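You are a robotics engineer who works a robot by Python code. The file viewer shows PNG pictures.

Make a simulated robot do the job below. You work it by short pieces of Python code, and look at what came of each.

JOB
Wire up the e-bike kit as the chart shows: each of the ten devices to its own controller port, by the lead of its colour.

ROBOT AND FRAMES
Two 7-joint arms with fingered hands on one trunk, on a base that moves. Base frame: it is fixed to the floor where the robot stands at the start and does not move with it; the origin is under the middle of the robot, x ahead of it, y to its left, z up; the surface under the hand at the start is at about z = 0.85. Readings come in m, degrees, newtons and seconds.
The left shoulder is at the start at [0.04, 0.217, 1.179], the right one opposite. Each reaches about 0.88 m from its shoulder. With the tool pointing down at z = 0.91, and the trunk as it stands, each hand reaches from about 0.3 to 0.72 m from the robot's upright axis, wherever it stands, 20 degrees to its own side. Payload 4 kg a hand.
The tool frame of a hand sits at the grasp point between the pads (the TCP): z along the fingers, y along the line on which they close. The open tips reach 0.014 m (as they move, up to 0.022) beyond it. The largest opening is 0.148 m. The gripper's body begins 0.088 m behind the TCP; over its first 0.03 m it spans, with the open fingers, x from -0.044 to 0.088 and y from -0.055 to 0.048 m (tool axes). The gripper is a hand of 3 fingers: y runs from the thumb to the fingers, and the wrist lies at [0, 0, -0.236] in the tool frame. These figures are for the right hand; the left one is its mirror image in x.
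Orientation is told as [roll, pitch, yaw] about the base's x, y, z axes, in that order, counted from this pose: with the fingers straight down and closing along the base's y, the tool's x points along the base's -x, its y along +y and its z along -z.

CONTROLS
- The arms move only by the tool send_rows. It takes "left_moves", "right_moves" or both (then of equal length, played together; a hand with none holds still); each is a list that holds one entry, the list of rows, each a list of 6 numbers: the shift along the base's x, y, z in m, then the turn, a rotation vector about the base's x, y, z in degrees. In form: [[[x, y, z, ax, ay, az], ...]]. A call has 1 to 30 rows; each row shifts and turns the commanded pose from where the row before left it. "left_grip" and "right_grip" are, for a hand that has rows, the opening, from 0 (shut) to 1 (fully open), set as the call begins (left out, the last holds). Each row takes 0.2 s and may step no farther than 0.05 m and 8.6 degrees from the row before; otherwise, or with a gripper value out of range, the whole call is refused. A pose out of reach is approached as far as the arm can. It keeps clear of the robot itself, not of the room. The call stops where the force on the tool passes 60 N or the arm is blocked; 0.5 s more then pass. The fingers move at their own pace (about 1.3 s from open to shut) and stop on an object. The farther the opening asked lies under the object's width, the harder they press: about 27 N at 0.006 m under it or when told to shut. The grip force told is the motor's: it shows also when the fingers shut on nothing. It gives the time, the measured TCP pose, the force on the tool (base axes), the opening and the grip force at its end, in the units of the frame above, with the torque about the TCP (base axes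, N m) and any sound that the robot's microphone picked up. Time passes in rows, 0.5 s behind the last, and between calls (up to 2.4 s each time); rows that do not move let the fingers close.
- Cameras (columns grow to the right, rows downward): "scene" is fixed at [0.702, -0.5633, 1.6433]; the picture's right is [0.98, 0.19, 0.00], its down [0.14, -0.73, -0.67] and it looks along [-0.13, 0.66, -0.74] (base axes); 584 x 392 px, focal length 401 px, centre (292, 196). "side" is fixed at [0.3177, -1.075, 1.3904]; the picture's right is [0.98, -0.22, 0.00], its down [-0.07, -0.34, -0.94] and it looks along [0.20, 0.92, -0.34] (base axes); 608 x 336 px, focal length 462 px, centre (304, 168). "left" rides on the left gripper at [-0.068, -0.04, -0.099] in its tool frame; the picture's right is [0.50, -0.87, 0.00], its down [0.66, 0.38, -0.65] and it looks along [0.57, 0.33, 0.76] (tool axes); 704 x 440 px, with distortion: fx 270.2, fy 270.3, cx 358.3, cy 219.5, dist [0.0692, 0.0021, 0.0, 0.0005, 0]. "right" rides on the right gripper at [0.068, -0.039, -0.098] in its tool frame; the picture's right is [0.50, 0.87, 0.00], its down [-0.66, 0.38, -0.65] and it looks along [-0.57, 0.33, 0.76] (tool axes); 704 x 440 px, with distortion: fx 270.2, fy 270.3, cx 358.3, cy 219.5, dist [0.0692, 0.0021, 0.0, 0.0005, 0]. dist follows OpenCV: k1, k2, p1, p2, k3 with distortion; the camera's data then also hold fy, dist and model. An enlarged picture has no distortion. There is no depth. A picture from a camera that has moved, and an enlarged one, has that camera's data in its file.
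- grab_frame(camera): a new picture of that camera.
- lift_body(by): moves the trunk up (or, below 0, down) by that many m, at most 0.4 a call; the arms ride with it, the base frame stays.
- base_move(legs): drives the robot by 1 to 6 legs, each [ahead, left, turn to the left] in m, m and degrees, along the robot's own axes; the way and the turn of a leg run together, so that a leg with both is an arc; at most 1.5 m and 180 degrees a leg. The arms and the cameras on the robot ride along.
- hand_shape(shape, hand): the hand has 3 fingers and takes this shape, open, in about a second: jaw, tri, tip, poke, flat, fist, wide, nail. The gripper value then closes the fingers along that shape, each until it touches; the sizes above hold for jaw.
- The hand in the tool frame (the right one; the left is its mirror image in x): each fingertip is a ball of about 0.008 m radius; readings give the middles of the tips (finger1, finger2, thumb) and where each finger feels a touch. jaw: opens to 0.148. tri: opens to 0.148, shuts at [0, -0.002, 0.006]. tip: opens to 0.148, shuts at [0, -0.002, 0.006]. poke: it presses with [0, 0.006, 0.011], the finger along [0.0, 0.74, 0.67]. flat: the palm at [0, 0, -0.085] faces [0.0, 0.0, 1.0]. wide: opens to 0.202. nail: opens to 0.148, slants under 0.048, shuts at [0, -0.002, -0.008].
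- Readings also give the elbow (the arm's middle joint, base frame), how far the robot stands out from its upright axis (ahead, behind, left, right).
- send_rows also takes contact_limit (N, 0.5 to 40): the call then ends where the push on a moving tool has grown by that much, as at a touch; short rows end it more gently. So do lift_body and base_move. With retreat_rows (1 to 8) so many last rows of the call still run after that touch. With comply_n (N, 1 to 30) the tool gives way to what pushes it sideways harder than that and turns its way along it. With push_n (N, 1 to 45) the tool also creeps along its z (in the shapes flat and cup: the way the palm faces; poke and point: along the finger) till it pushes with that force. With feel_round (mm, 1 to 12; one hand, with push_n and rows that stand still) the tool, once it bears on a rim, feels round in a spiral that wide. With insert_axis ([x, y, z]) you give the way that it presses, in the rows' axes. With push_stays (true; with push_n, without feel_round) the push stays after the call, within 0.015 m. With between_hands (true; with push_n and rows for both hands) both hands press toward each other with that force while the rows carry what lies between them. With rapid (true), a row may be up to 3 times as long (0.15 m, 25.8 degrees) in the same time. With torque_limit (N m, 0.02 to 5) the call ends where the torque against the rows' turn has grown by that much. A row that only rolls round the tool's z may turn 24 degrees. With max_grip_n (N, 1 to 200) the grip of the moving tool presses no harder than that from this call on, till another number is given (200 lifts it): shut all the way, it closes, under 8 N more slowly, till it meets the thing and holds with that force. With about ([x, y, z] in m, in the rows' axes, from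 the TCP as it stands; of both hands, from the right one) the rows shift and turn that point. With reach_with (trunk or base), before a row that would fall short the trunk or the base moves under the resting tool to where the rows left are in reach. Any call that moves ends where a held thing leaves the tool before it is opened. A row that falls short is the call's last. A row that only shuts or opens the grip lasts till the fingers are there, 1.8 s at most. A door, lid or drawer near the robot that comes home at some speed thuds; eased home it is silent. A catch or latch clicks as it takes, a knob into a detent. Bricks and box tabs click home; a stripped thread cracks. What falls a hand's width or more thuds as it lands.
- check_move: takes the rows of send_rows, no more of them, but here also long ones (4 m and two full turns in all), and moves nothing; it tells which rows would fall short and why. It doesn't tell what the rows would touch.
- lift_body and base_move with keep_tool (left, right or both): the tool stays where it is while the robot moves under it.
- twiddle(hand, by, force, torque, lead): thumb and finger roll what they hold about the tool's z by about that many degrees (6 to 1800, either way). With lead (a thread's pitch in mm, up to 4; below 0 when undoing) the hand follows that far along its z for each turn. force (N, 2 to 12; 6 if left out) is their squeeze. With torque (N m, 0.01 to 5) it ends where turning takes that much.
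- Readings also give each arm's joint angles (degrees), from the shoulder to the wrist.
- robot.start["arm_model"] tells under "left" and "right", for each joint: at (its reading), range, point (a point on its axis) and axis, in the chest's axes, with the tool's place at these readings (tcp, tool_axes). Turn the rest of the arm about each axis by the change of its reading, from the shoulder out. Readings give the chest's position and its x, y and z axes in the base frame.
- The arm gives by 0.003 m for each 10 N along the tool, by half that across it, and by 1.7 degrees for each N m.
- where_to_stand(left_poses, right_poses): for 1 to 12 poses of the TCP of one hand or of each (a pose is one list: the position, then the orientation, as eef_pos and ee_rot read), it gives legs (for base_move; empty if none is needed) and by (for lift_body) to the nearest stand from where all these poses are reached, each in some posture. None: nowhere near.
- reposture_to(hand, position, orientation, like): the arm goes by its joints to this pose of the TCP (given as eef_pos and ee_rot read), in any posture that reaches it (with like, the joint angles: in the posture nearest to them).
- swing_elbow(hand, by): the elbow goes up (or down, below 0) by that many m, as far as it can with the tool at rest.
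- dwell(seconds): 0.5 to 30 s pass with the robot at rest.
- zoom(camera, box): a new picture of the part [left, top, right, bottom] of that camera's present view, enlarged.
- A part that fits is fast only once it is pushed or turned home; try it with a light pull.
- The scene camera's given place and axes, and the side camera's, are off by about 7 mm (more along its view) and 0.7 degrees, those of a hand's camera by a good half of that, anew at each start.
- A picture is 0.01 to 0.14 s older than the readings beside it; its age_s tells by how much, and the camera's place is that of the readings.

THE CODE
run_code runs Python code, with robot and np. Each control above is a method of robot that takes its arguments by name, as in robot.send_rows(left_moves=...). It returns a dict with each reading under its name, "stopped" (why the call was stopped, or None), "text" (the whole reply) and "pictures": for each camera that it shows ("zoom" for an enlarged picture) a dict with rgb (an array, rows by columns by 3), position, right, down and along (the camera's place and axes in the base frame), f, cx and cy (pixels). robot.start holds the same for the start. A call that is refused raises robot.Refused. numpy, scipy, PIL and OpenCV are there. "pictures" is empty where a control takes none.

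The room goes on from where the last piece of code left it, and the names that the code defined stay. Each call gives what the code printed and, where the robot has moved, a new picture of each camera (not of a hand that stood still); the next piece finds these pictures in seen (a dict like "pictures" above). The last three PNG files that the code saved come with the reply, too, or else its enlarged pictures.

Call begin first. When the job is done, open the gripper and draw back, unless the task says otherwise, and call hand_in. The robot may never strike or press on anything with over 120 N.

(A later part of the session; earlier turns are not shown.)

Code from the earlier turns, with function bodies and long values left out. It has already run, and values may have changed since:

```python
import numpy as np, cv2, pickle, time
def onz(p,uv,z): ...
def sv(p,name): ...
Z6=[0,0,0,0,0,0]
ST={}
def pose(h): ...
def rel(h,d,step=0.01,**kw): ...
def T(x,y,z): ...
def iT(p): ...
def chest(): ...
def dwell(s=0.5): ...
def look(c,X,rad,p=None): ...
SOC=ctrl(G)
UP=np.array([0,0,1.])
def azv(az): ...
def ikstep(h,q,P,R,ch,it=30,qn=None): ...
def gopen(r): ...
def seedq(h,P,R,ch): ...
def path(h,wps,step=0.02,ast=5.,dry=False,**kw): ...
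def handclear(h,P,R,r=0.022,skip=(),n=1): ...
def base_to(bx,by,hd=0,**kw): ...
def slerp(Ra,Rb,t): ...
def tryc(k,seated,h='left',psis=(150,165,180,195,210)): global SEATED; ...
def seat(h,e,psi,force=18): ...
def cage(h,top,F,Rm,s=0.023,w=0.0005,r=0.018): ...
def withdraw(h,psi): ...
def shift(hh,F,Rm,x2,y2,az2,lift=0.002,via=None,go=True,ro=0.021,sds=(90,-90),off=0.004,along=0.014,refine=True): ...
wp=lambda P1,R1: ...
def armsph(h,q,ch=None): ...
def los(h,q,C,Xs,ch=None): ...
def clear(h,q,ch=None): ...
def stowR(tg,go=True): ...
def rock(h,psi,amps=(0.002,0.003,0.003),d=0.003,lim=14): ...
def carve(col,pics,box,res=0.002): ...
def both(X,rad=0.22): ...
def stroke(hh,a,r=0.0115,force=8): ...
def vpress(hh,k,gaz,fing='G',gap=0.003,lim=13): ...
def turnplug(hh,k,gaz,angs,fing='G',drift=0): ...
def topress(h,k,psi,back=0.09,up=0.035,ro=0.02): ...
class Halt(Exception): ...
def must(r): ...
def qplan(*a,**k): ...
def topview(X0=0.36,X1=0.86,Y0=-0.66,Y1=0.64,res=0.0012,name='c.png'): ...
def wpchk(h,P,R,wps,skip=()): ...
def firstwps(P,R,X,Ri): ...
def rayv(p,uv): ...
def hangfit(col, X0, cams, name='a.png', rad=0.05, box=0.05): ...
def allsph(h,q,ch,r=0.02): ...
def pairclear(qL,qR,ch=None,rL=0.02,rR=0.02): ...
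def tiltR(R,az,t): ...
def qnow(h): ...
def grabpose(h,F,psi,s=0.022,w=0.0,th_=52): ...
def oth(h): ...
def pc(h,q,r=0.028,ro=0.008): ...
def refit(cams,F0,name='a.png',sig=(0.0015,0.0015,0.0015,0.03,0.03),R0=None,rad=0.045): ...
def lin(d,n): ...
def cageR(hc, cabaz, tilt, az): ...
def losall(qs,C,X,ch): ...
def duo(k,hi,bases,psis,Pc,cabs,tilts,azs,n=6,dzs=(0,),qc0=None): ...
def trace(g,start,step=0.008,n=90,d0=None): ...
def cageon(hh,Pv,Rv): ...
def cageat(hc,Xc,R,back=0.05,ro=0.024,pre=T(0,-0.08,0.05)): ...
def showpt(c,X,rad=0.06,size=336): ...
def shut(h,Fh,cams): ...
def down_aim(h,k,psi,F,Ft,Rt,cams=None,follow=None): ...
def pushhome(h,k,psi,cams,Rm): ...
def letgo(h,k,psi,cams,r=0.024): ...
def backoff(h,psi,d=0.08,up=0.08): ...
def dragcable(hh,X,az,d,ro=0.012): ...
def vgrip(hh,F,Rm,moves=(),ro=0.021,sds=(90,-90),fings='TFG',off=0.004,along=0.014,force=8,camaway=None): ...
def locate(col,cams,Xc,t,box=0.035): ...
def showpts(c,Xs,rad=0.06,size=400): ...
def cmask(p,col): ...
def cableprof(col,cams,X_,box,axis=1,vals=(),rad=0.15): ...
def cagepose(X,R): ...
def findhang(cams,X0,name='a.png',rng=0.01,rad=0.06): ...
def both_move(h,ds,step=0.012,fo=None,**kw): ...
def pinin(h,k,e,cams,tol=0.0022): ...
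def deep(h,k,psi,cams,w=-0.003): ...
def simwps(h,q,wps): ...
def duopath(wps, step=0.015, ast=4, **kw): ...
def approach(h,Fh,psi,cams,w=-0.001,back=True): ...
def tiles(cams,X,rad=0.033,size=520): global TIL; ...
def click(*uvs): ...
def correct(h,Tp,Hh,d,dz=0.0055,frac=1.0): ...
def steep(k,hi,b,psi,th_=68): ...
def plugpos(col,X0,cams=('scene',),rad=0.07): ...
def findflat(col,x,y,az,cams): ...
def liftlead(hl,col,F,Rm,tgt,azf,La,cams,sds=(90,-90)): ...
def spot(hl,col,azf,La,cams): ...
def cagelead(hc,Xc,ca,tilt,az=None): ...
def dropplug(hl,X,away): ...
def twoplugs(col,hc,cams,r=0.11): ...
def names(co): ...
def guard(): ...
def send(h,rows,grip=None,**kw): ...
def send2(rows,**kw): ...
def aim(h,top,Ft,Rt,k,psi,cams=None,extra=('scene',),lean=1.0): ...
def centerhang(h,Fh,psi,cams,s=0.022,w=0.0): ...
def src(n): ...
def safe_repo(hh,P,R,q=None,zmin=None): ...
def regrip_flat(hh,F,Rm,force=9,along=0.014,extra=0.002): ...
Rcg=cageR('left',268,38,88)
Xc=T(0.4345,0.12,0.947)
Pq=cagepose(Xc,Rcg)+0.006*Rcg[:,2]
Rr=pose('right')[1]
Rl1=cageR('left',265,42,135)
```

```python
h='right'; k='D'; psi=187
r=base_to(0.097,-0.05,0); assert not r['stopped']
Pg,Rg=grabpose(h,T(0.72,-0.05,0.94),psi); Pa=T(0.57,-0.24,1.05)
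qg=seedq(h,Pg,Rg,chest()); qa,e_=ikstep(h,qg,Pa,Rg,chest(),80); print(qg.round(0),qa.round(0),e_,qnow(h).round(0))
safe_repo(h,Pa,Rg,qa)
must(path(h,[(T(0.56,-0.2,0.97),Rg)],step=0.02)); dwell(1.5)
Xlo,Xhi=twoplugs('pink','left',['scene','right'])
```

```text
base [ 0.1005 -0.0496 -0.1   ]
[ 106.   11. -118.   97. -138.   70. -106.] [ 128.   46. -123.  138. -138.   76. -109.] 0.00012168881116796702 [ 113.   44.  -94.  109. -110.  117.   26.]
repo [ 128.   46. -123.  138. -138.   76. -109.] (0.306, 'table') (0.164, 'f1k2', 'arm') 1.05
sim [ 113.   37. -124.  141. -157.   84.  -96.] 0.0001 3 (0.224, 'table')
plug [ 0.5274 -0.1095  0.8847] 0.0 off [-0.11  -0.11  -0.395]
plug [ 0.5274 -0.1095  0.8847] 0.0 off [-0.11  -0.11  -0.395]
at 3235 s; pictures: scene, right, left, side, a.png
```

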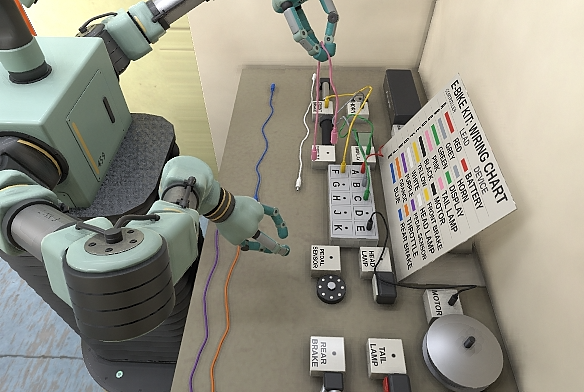

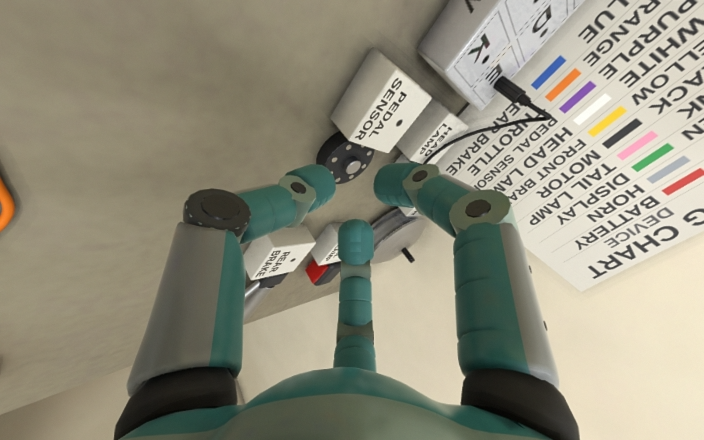

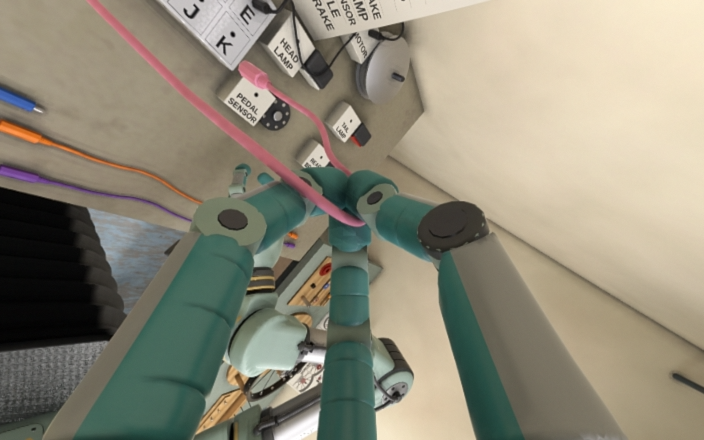

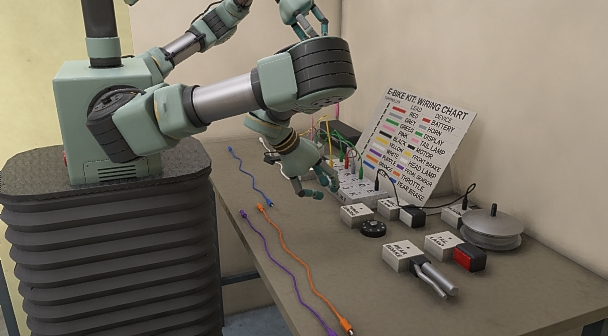

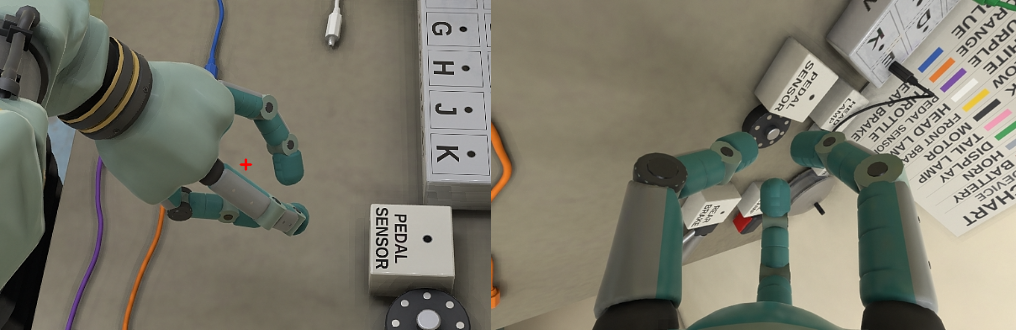

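```python
Pl_=pose('left')[0]; print(iT(Pl_))
pz=look('scene',Pl_-0.24*UP,0.2); m_=cmask(pz,'pink').astype(np.uint8); dt=cv2.distanceTransform(m_,cv2.DIST_L2,3)
for i in range(2):
    j=np.unravel_index(dt.argmax(),dt.shape); print(j,dt.max())
    for z in (0.94,0.97,1.0,1.06,1.09,1.12): print('  ',iT(onz(pz,(j[1],j[0]),z)).round(3))
    cv2.circle(dt,(int(j[1]),int(j[0])),25,0,-1)
sv(np.hstack([showpt('scene',Pl_-0.22*UP,0.2,400),showpt('side',Pl_-0.22*UP,0.2,400)]),'a.png')
```

```text
[0.6374 0.0005 1.2797]
(np.int64(139), np.int64(345)) 9.4236
   [0.687 0.182 0.94 ]
   [0.683 0.145 0.97 ]
   [0.68  0.109 1.   ]
   [0.673 0.037 1.06 ]
   [0.67  0.001 1.09 ]
   [ 0.666 -0.035  1.12 ]
(np.int64(196), np.int64(280)) 8.595
   [0.633 0.11  0.94 ]
   [0.632 0.077 0.97 ]
   [0.631 0.044 1.   ]
   [ 0.628 -0.022  1.06 ]
   [ 0.627 -0.055  1.09 ]
   [ 0.626 -0.088  1.12 ]
at 3235 s; pictures: a.png
```

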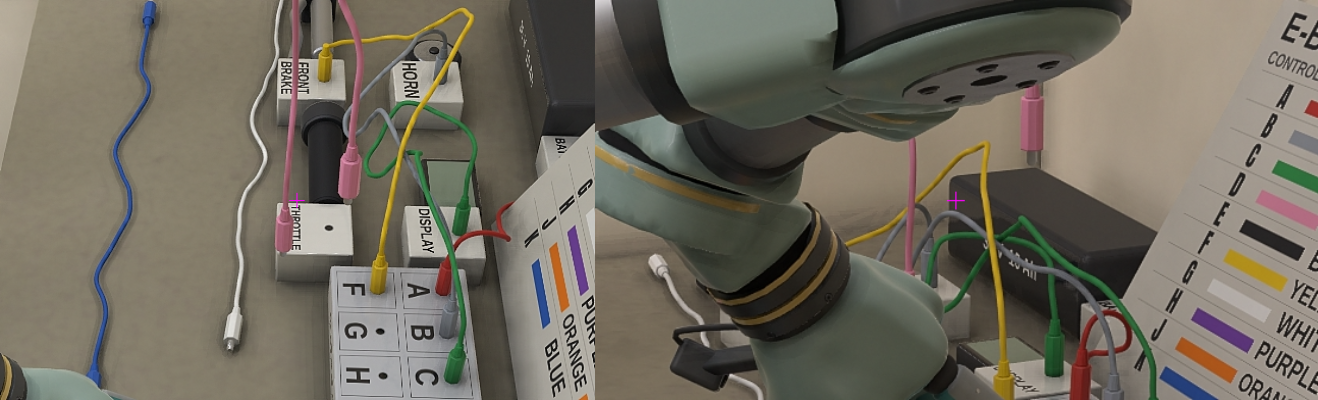

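```python
pics=[look(c,Pl_-0.22*UP,0.2) for c in ('scene','side')]
g=carve('pink',pics,[(0.58,0.72),(-0.08,0.12),(0.95,1.15)],0.0012)
for z in np.arange(0.98,1.14,0.015):
    for sel in (g[:,0]<0.648,g[:,0]>=0.648):
        m_=g[sel&(np.abs(g[:,2]-z)<0.002)]
        if len(m_): print(m_.mean(0).round(3),m_.std(0).round(3),len(m_))
```

```text
[0.629 0.047 1.01 ] [0.002 0.007 0.001] 124
[0.63  0.052 1.025] [0.001 0.003 0.001] 72
[0.631 0.051 1.04 ] [0.001 0.004 0.001] 56
[0.631 0.05  1.055] [0.001 0.003 0.001] 71
[0.632 0.052 1.07 ] [0.001 0.004 0.001] 68
[0.631 0.049 1.083] [0.001 0.003 0.001] 20
[ 0.675 -0.002  1.087] [0.001 0.003 0.   ] 7
[ 0.668 -0.025  1.1  ] [0.004 0.01  0.001] 617
[ 0.666 -0.032  1.115] [0.004 0.01  0.001] 837
[ 0.662 -0.044  1.13 ] [0.002 0.004 0.001] 75
at 3235 s; pictures: 4451_zoom.png, 4453_zoom.png
```

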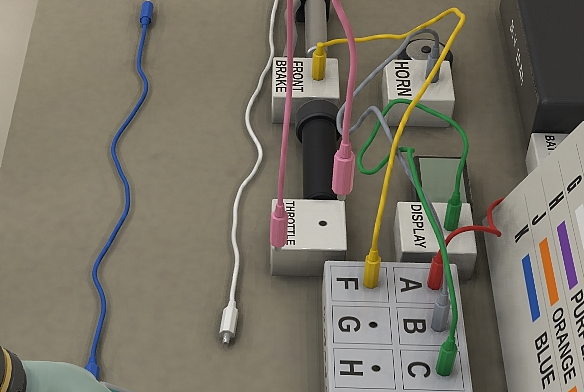

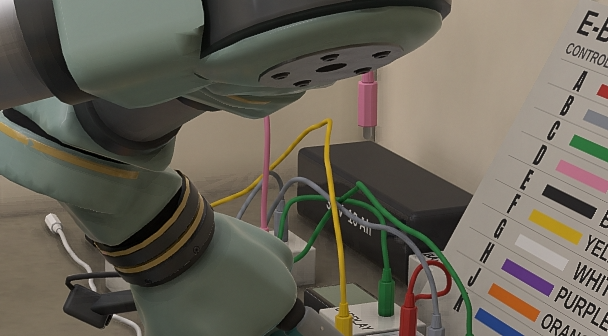

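```python
must(path('left',[(T(0.665,-0.098,1.26),Rl1),(T(0.715,-0.101,1.24),Rl1)],step=0.008,contact_limit=2.5))
X0=pose('left')[0]+T(-0.006,0.05,-0.30)
Pg,Rg=grabpose(h,X0,psi); P0=Pg+0.11*azv(psi)+0.045*UP
must(path(h,[(P0,Rg)],step=0.02)); dwell(1.5)
cams=['right','side']
Fh,Rh=findhang(cams,X0)
```

```text
sim [ 108.   15.  -74.   76. -118.   89.   34.] 0.0 38 (0.294, 'table')
sim [ 114.   16. -113.  125. -144.   86.  -95.] 0.0001 6 (0.262, 'table')
hang [ 0.7085 -0.0487  0.9261] d [-0.002 -0.    -1.   ] 217 [125, 116]
at 3247 s; pictures: scene, right, left, side, a.png
```

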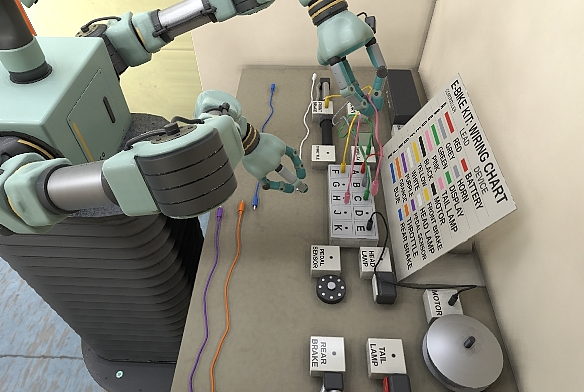

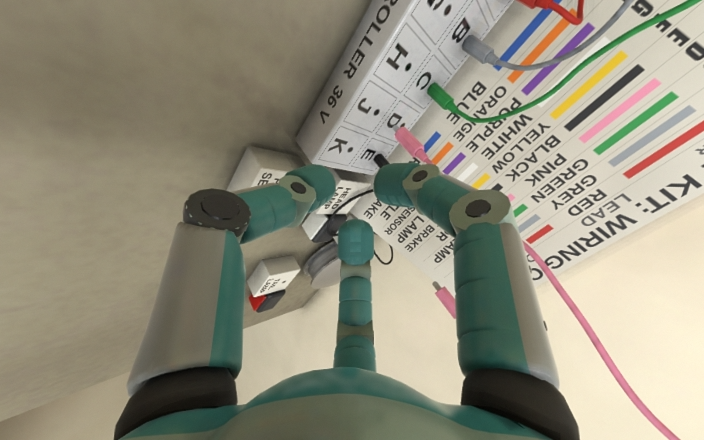

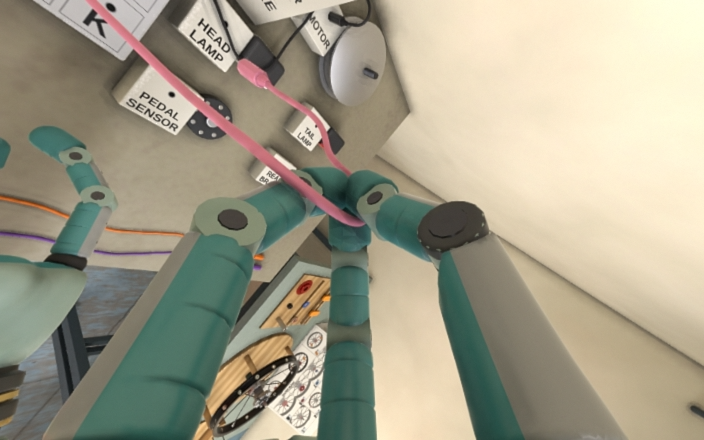

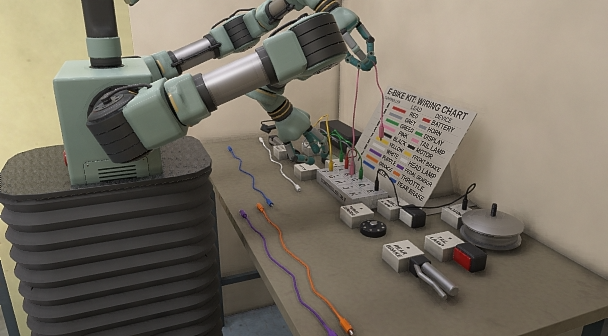

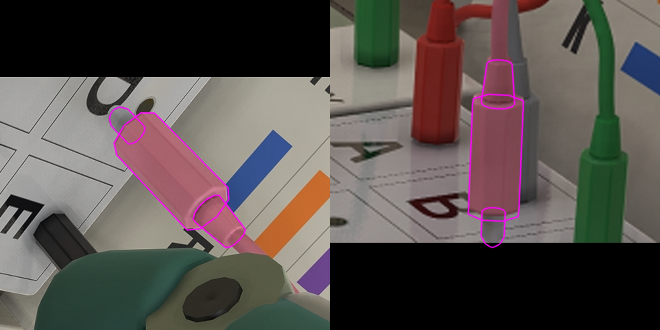

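```python
Fh=approach(h,Fh,psi,cams,w=-0.0015)
```

```text
pair (0.094, 'f2k2', 'arm') (0.0267, 'Ttip', 'ctrl')
sim [ 105.   12. -118.  107. -145.   76. -100.] 0.0 16 (0.199, 'table')
face [ 0.7099 -0.0484  0.9272] d [ 0.    -0.001 -1.   ] 218 [126, 115]
e [6.5 1.2 1.5]
face [ 0.7098 -0.0487  0.9274] d [ 0.002 -0.003 -1.   ] 201 [120, 100]
e [ 1.3 -0.   0.1]
face [ 0.7098 -0.0484  0.9269] d [ 0.002 -0.    -1.   ] 204 [116, 110]
e [ 0.3 -0.3 -0.1]
at 3258 s; pictures: scene, right, side, a.png
```

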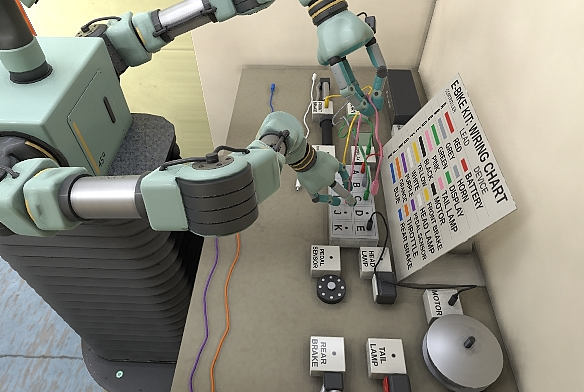

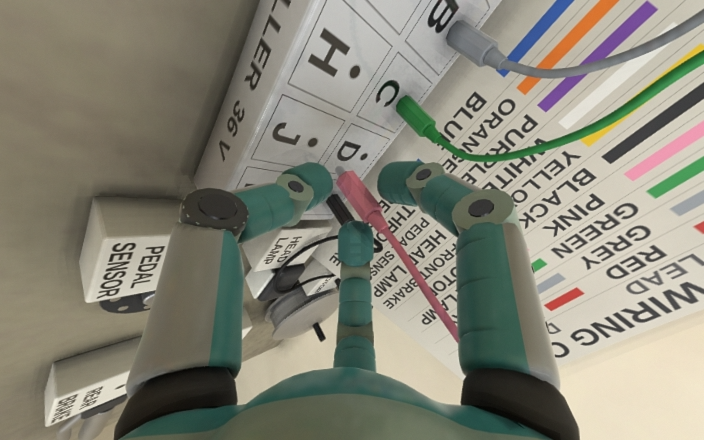

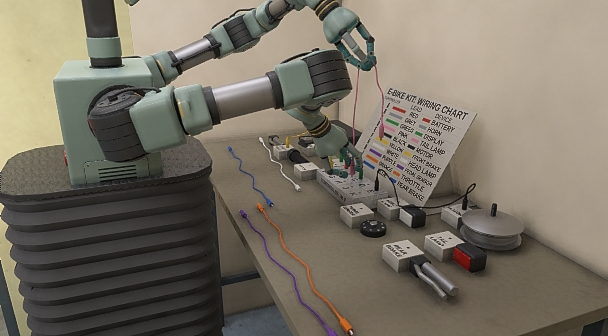

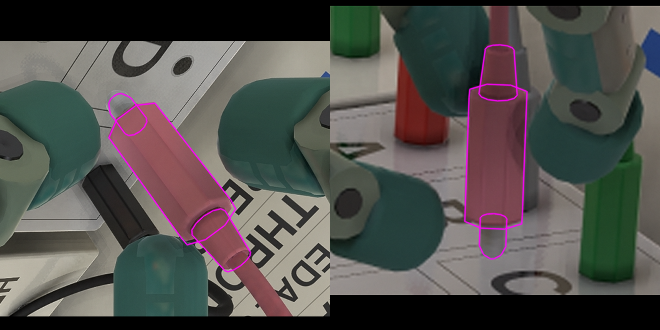

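```python
F,Ft,Rt=shut(h,Fh,cams)
assert ST[h+'_touch'] is not None
d_=SOC[k]+0.03*UP-F
both_move(h,[d_],step=0.008,fo=[d_-0.004*UP-T(0.01,0,0)],contact_limit=3); F=F+d_
e,Ft,Rt=down_aim(h,k,psi,F,Ft,Rt,cams=cams); print(qnow(h).round(0))
```

```text
3260.2 gf 13.8 gap 0.0113 [[0.0118, 0.0042, 0.005], [-0.0108, 0.0035, 0.0047], [-0.0001, -0.0089, 0.0037]] [[0.0062, 0.0045, 0.0058], [-0.0059, 0.004, 0.0047], [0.0008, -0.0038, 0.0059]]
face [ 0.71   -0.0495  0.9274] d [ 0.145 -0.011 -0.989] 63 [31, 55]
pinch-plug [ 1.1  1.6 21.6]
3264.3 d [ 0.137  0.    -0.991] x [ 0.9  0.7 -0.7 -0.5  0.7] score 75 [40, 56] | theta 60 pinch [-21.8  -1.3  -1.4] | tip-hole [ 1.3  0.  12.9] [(3, [0.8, 0.5, 0.7]), (3, [-0.1, 0.3, 0.4])]
3265.4 d [ 0.004 -0.008 -1.   ] x [-0.1  0.7 -0.   0.1  1.1] score 62 [33, 52] | theta 60 pinch [-21.7  -1.3  -1.3] | tip-hole [0.2 0.2 7.9] [(3, [-0.0, -0.1, -0.0]), (2, [-0.1, 0.1, 0.3])]
3266.3 d [ 0.009 -0.006 -1.   ] x [ 0.2  0.9 -0.1  0.3  1. ] score 63 [36, 51] | theta 61 pinch [-22.   -0.5  -1.2] | tip-hole [ 0.2 -0.4  3.9] [(2, [1.5, 0.4, 0.2]), (3, [-0.1, 0.4, 0.3])]
e [-0.2  0.3 -4.1]
[ 100.    9. -114.   80. -124.   66. -125.]
at 3266 s; pictures: scene, right, left, side, b.png, a.png
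```

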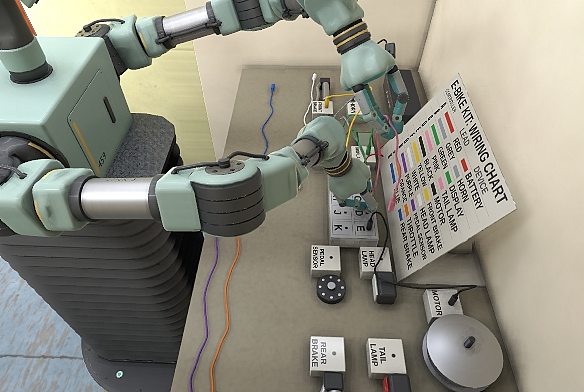

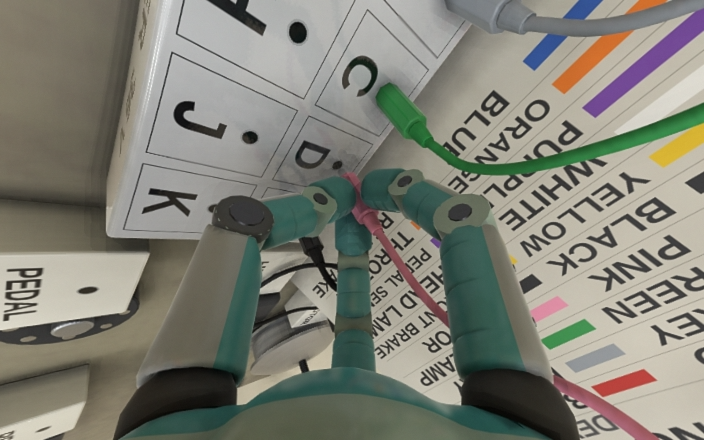

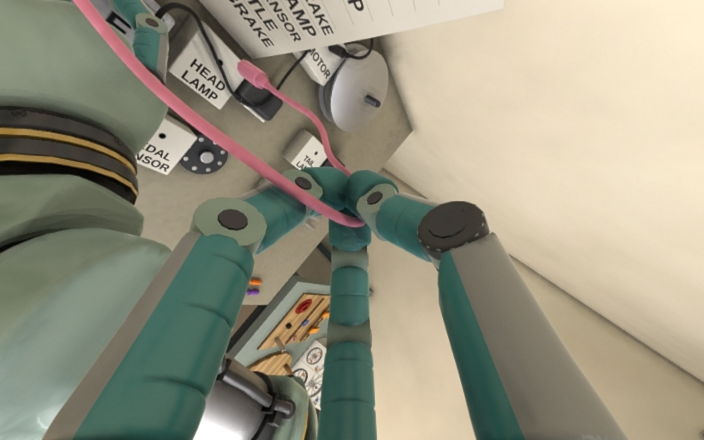

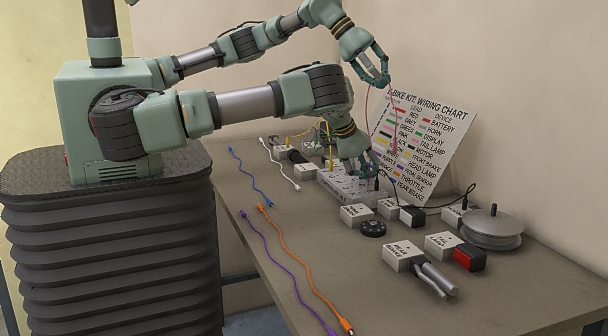

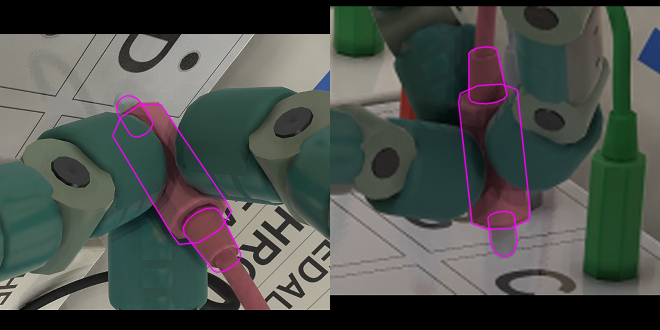

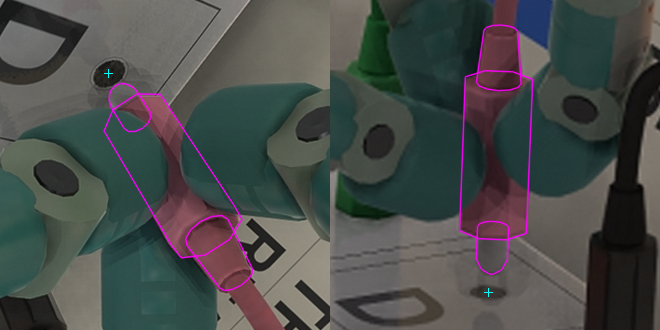

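```python
F,Rm=pinin(h,k,e,cams)
tiles(cams,SOC[k]+0.004*UP,rad=0.016,size=380)
```

```text
pin in F [-0.7 -0.8  2.9] True
reg [[1.2, -0.2, 0.7], [-0.2, 0.2, 0.2]]
D face-hole mm [-0.1 -0.1  6.4] d [-0.001 -0.022 -1.   ] 60 [39, 39]
at 3268 s; pictures: scene, right, side, c.png, a.png
```

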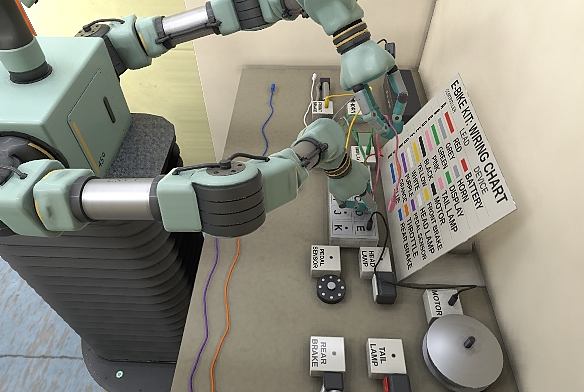

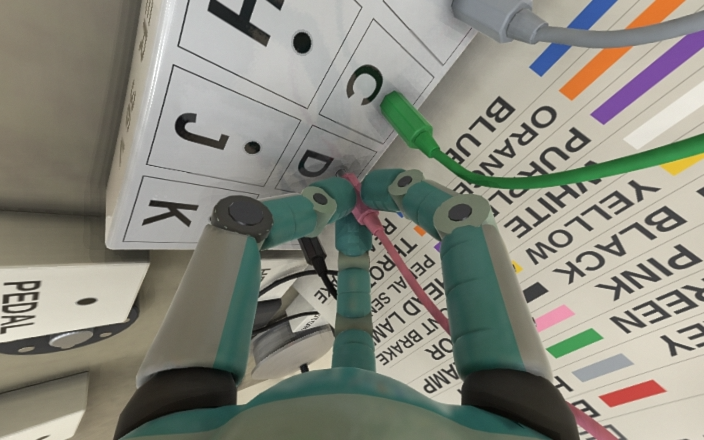

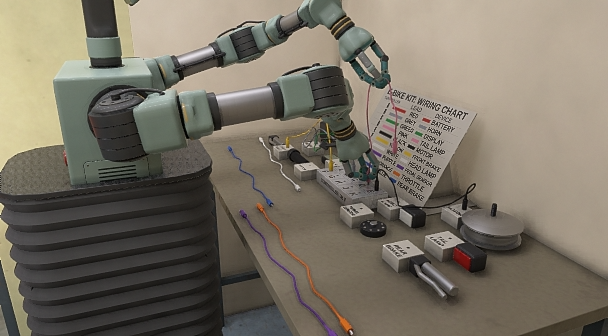

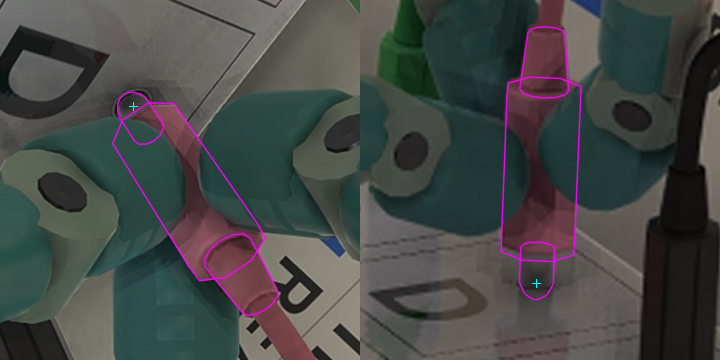

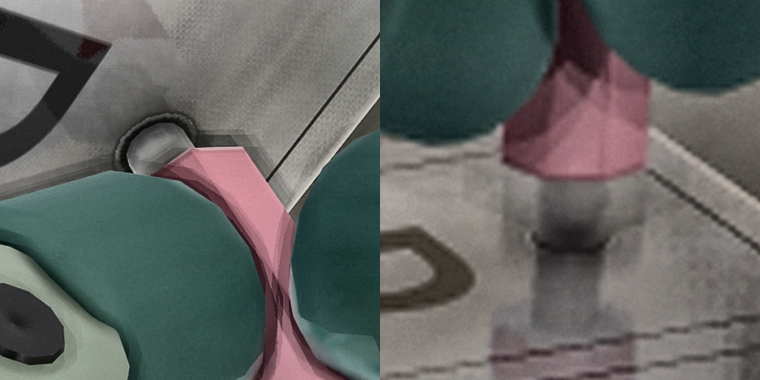

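```python
send(h,[Z6],grip=gopen(0.0095),max_grip_n=16)
res,F,Rm=pushhome(h,k,psi,cams,Rm)
```

```text
3269.4 [ 0.7541 -0.0525  0.9173] F [-1.2  0.3  6.6] gf 15.5 [[0.0064, 0.0056, 0.0048], [-0.0063, 0.0056, 0.0051], [0.0, -0.0022, 0.0064]]
3270.3 [ 0.7544 -0.0523  0.9165] F [-1.4 -0.7 10.4] gf 15.9 [[0.0069, 0.0047, 0.0054], [-0.0054, 0.0051, 0.0054], [-0.0002, -0.0015, 0.0057]]
  >> heard: snap
3271.2 [ 0.7541 -0.0507  0.9131] F [-2.6  0.9  9.5] gf 16.1 [[0.0074, 0.0047, 0.0051], [-0.0063, 0.0059, 0.0052], [-0.0004, -0.0024, 0.0061]]
snap
home [ 0.7537 -0.0505  0.9127] [-1.6 -0.4 11.5] True
reg [[0.6, 0.8, -0.2], [-0.2, 0.2, 0.2]]
D face-hole mm [-0.1 -0.1 -0.4] d [-0.007 -0.016 -1.   ] 52 [34, 34]
at 3272 s; pictures: scene, right, side, a.png
```

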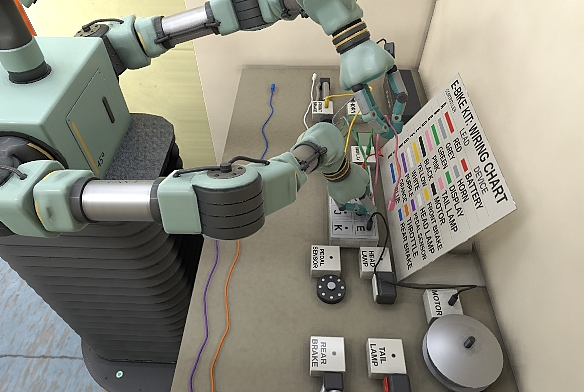

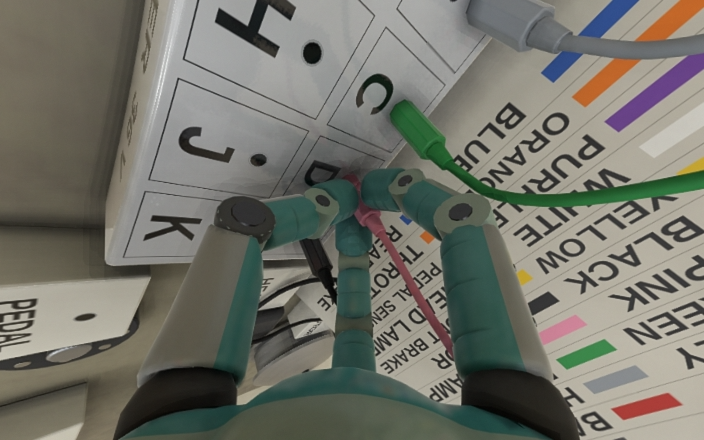

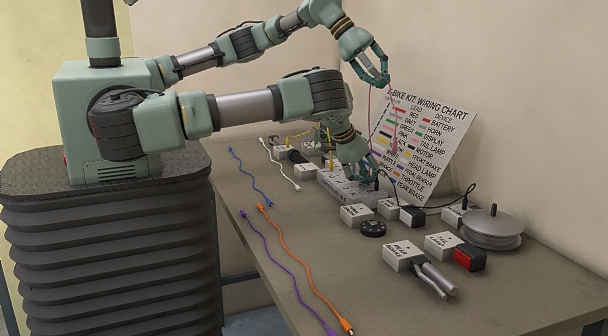

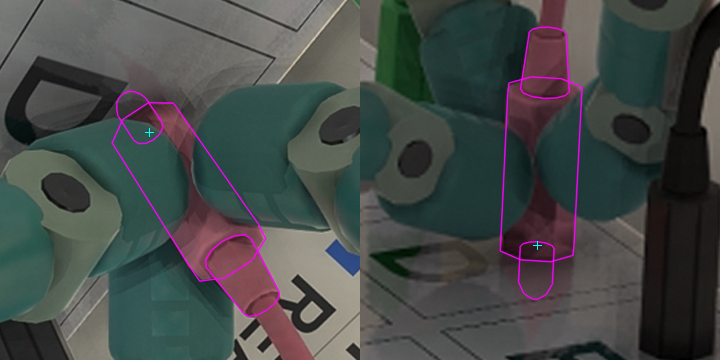

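```python
P_,R_=pose(h); print(handclear(h,P_,R_,0.0225,n=3))
letgo(h,k,psi,cams,r=0.0225)
backoff(h,psi,d=0.05,up=0.06)
print(iT(pose('left')[0]),qnow('left').round(0),qnow('right').round(0))
o=duo('TAIL','right',[(0.097,-0.12,-8),(0.097,-0.15,-12),(0.097,-0.2,-10)],[180,190],T(0.77,-0.285,1.02),[265,255],[44,50],[105,120],qc0=qnow('left'),n=6)
for b in [(0.097,-0.12,-8),(0.097,-0.15,-12),(0.097,-0.2,-10)]: print(b,[steep('TAIL','right',b,p_,63) for p_ in (180,190)])
```

```text
[(-0.0029, 'Ttip', 'ctrl'), (-0.0029, 'f1k1', 'plugC'), (0.0008, 'f2k1', 'plugE')]
unloaded [ 0.7 -0.6  6.3]
[0.9 0.4 2.7] [None, None, [-0.0046, -0.0255, 0.0158]]
D face-hole mm [-0.1 -0.  -0.5] d [ 0.012 -0.002 -1.   ] 151 [88, 80]
[ 0.7569 -0.1035  1.1927] [ 103.   13.  -74.   70. -120.   84.   31.] [ 114.   16. -112.  112. -128.   78. -108.]
47.8 (0.097, -0.2, -10) 0 190 (265, 50, 105) [92, 19, -112, 76, -126, 48, -138] [76, 24, -63, 68, -105, 69, 20] (0.144, 'REAR') (0.138, 'cableF') (0.057, 'f1tip', 'f1l1') (0.016, 'rTk1') (0.0007, 'Ttip', 'TAIL')
47.4 (0.097, -0.15, -12) 0 190 (265, 50, 105) [97, 19, -122, 73, -113, 37, -142] [76, 21, -64, 67, -108, 67, 25] (0.144, 'REAR') (0.129, 'cableF') (0.057, 'f1tip', 'f1l1') (0.016, 'rTk1') (0.0007, 'Ttip', 'TAIL')
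46.0 (0.097, -0.12, -8) 0 190 (265, 44, 105) [92, 30, -111, 77, -121, 45, -148] [82, 7, -68, 51, -108, 73, 20] (0.144, 'REAR') (0.158, 'cableE') (0.056, 'f1tip', 'f1l1') (0.016, 'rTk1') (0.0007, 'Ttip', 'TAIL')
45.7 (0.097, -0.12, -8) 0 180 (265, 44, 105) [93, 28, -113, 79, -131, 51, -132] [82, 7, -68, 51, -108, 73, 20] (0.144, 'REAR') (0.158, 'cableE') (0.05, 'f1tip', 'f1base') (0.019, 'rf2k1') (0.0007, 'Ttip', 'TAIL')
45.7 (0.097, -0.15, -12) 0 180 (265, 44, 105) [93, 19, -113, 74, -129, 52, -132] [80, 19, -67, 63, -109, 73, 24] (0.144, 'REAR') (0.141, 'cableF') (0.05, 'f1tip', 'f1base') (0.019, 'rf2k1') (0.0007, 'Ttip', 'TAIL')
45.7 (0.097, -0.2, -10) 0 180 (265, 44, 105) [94, 16, -115, 77, -132, 54, -125] [80, 22, -67, 65, -107, 74, 21] (0.144, 'REAR') (0.149, 'cableF') (0.05, 'f1tip', 'f1base') (0.019, 'rf2k1') (0.0007, 'Ttip', 'TAIL')
(0.097, -0.12, -8) [([96, 22, -116, 67, -108, 57, -152], 19, (0.169, 'REAR')), ([95, 24, -115, 65, -102, 54, -167], 4, (0.169, 'REAR'))]
(0.097, -0.15, -12) [([95, 13, -115, 61, -107, 58, -153], 18, (0.169, 'REAR')), ([98, 13, -124, 60, -90, 48, -167], 4, (0.169, 'REAR'))]
(0.097, -0.2, -10) [([95, 11, -116, 64, -110, 59, -146], 26, (0.169, 'REAR')), ([95, 13, -115, 64, -104, 55, -159], 12, (0.169, 'REAR'))]
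at 3284 s; pictures: scene, right, side, a.png
```

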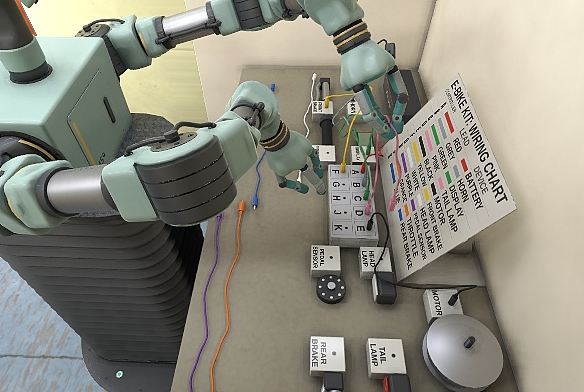

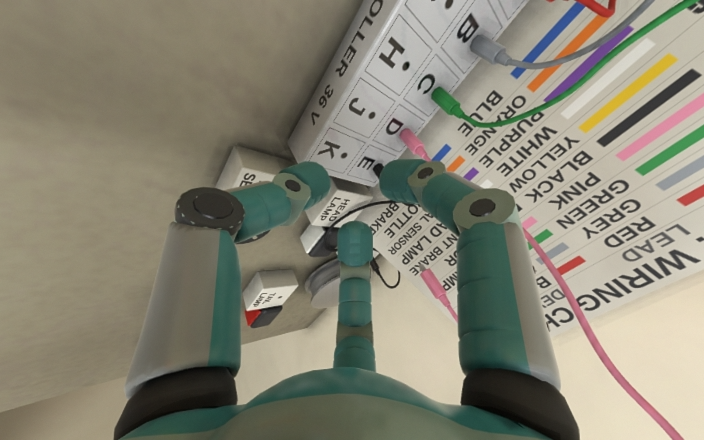

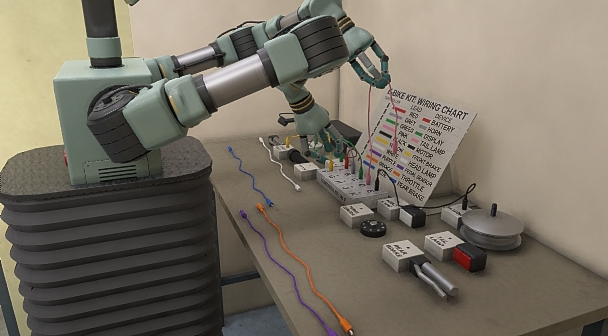

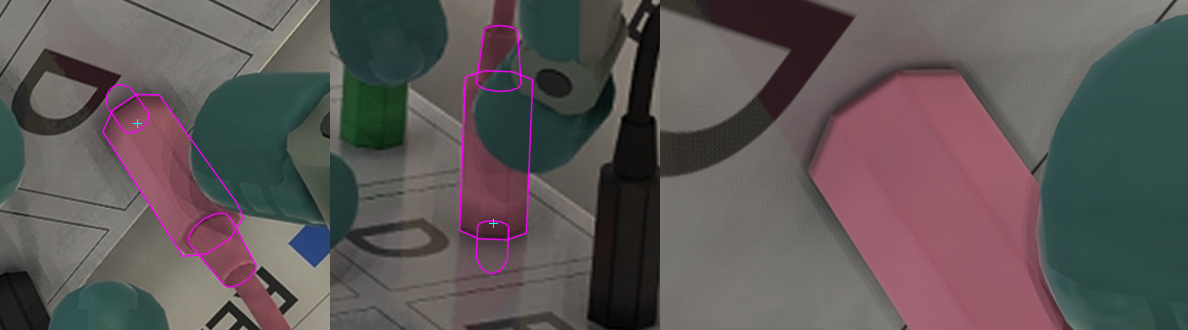

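```python
k='TAIL'; psi=183; Rl2=cageR('left',265,46,110)
X0=T(0.74,-0.27,0.93); Pg,Rg=grabpose(h,X0,psi); P0=Pg+0.115*azv(psi)+0.045*UP
must(path(h,[(P0,Rg)],step=0.02))
r=base_to(0.097,-0.2,-10,keep_tool='both'); print(r['stopped'],'cut short' in r['text'])
for hh in ('left','right'): print(hh,iT(pose(hh)[0]),qnow(hh).round(0),clear(hh,qnow(hh)))
must(path('left',[(T(0.72,-0.12,1.19),Rl1),(T(0.72,-0.19,1.155),Rl2),(T(0.725,-0.235,1.12),Rl2)],step=0.008,contact_limit=2.5)); dwell(2)
sv(np.hstack([showpts(c,[X0],0.1,380) for c in ('right','side','left')]),'b.png')
```

```text
sim [ 118.   49. -124.  131. -146.   74. -112.] 0.0 13 (0.255, 'table')
base [ 0.0939 -0.2027 -9.9   ]
None False
left [ 0.7568 -0.1008  1.1929] [ 102.   46.  -72.   88. -115.   89.   23.] (0.267, 'table')
right [ 0.6136 -0.2745  0.9963] [ 111.   13. -113.  117. -143.   80. -101.] (0.254, 'table')
sim [  90.   34.  -68.   86. -107.   78.   33.] 0.0 47 (0.197, 'cableF')
at 3304 s; pictures: scene, right, left, side, b.png
```

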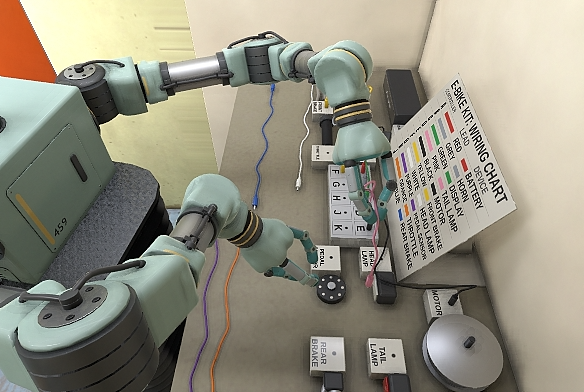

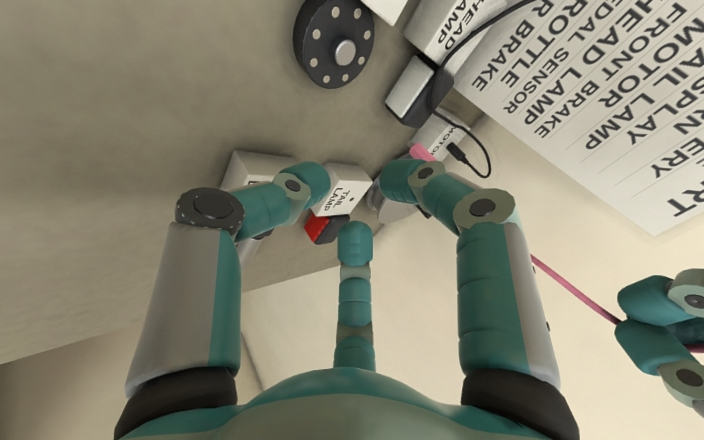

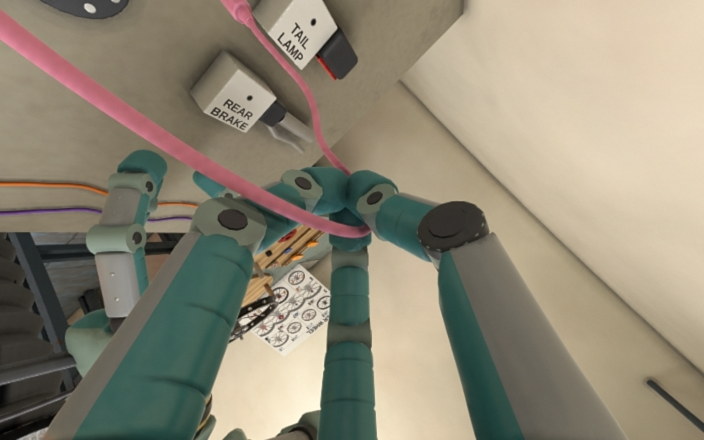

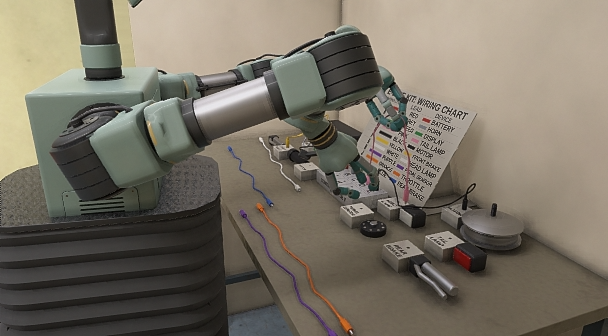

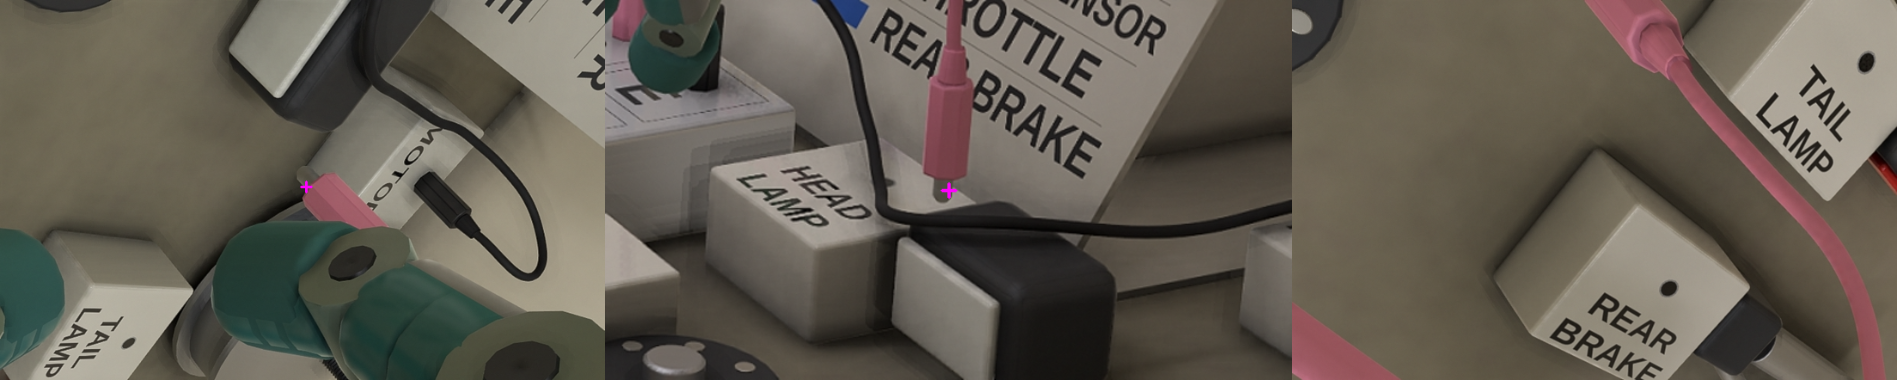

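```python
Fh,Rh=findhang(cams,X0+T(0,0.002,0.005),name='b.png')
Fh=approach(h,Fh,psi,cams,w=-0.0015)
```

```text
hang [ 0.7398 -0.2674  0.9342] d [-0.002 -0.006 -1.   ] 183 [74, 126]
pair (0.034, 'f1k2', 'arm') (0.0476, 'Ttip', 'headlamp')
sim [ 104.    9. -115.   95. -138.   68. -110.] 0.0 22 (0.213, 'PED')
face [ 0.7397 -0.2679  0.9341] d [-0.003 -0.008 -1.   ] 227 [129, 109]
e [ 6.5 -2.3 -0. ]
face [ 0.7397 -0.2682  0.9343] d [-0.008 -0.007 -1.   ] 226 [122, 98]
e [ 1.  -0.6 -0.5]
face [ 0.7399 -0.2677  0.9344] d [-0.006 -0.008 -1.   ] 230 [124, 116]
e [0.1 0.1 0. ]
at 3315 s; pictures: scene, right, side, b.png, a.png
```

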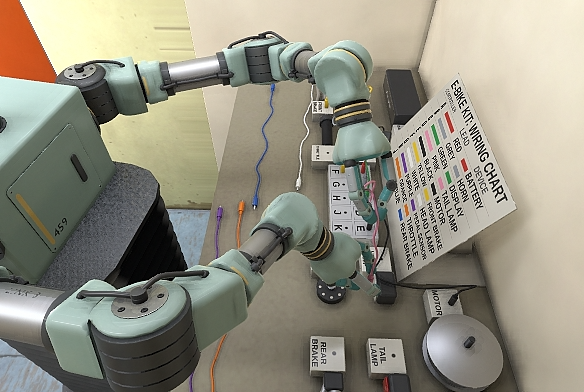

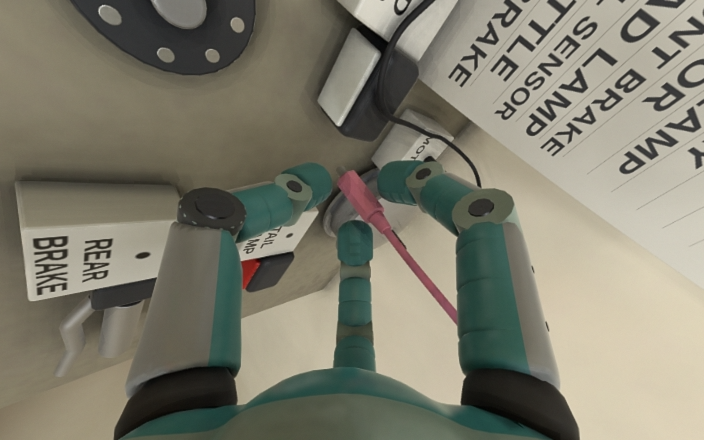

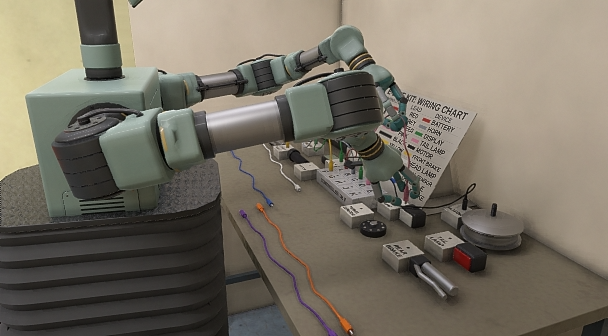

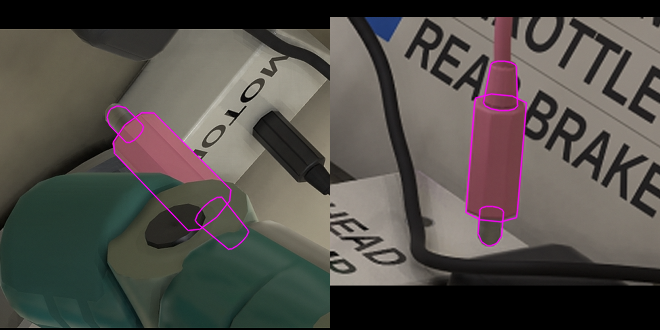

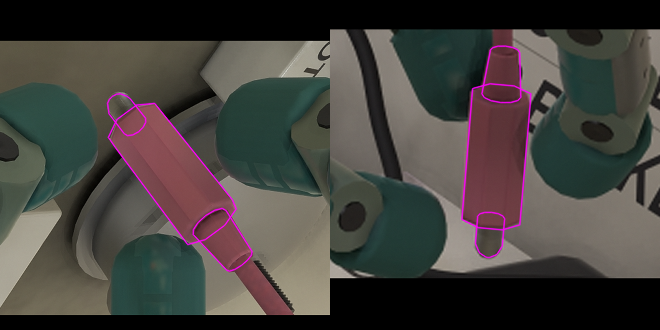

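```python
F,Ft,Rt=shut(h,Fh,cams)
assert ST[h+'_touch'] is not None
Pi_,Ri_=pose(h); Rl3=cageR('left',265,48,105)
w1={h:(Pi_+T(0.76,-0.33,0.928)-F,Ri_),'left':(T(0.75,-0.268,1.08),Rl3)}
w2={h:(Pi_+SOC[k]+0.033*UP-F,Ri_),'left':(T(0.778,-0.29,1.04),Rl3)}
duopath([w1,w2],step=0.008,contact_limit=3); dwell()
F=pose(h)[0]+pose(h)[1]@Ft; print(iT(F),pc(h,qnow(h)))
e,Ft,Rt=down_aim(h,k,psi,F,Ft,Rt,cams=cams,follow=-0.015*UP); print(qnow(h).round(0),pc(h,qnow(h)))
```

```text
3317.5 gf 14.1 gap 0.0104 [[0.0102, 0.0044, 0.0058], [-0.0117, 0.0049, 0.0068], [-0.0002, -0.0092, 0.0041]] [[0.0043, 0.0036, 0.0057], [-0.0068, 0.0046, 0.0063], [-0.0009, -0.0047, 0.0068]]
face [ 0.7398 -0.2709  0.9336] d [ 0.123 -0.029 -0.992] 79 [39, 51]
pinch-plug [ 1.5  3.1 22.9]
[ 0.7828 -0.3871  0.918 ] (0.04, 'f1tip', 'f1l1')
3324.8 d [ 0.163 -0.012 -0.987] x [-0.5  2.   0.8  2.3  0.7] score 61 [34, 48] | theta 61 pinch [-20.2  -1.2  -2. ] | tip-hole [ 0.4  0.7 14.1] [(1, [0.5, 0.7, -0.0]), (1, [-0.1, 0.1, 0.1])]
3328.6 d [-0.005 -0.006 -1.   ] x [-0.4  1.9 -0.1 -0.3  1.1] score 53 [30, 53] | theta 61 pinch [-19.8  -1.2  -2. ] | tip-hole [ 0.6 -0.1  7.3] [(1, [-0.5, -0.3, -0.2]), (1, [-0.2, 0.2, -0.0])]
3329.5 d [-0.001 -0.011 -1.   ] x [0.1 1.6 0.4 0.4 1.3] score 52 [31, 49] | theta 61 pinch [-19.9  -0.9  -2.4] | tip-hole [ 0.3 -0.7  4.7] [None, (1, [-0.2, 0.2, 0.0])]
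e [-0.2  0.5 -4.7]
[  98.   15. -114.   70. -113.   59. -146.] (0.037, 'f1tip', 'f1l1')
at 3329 s; pictures: scene, right, left, side, b.png, a.png
```

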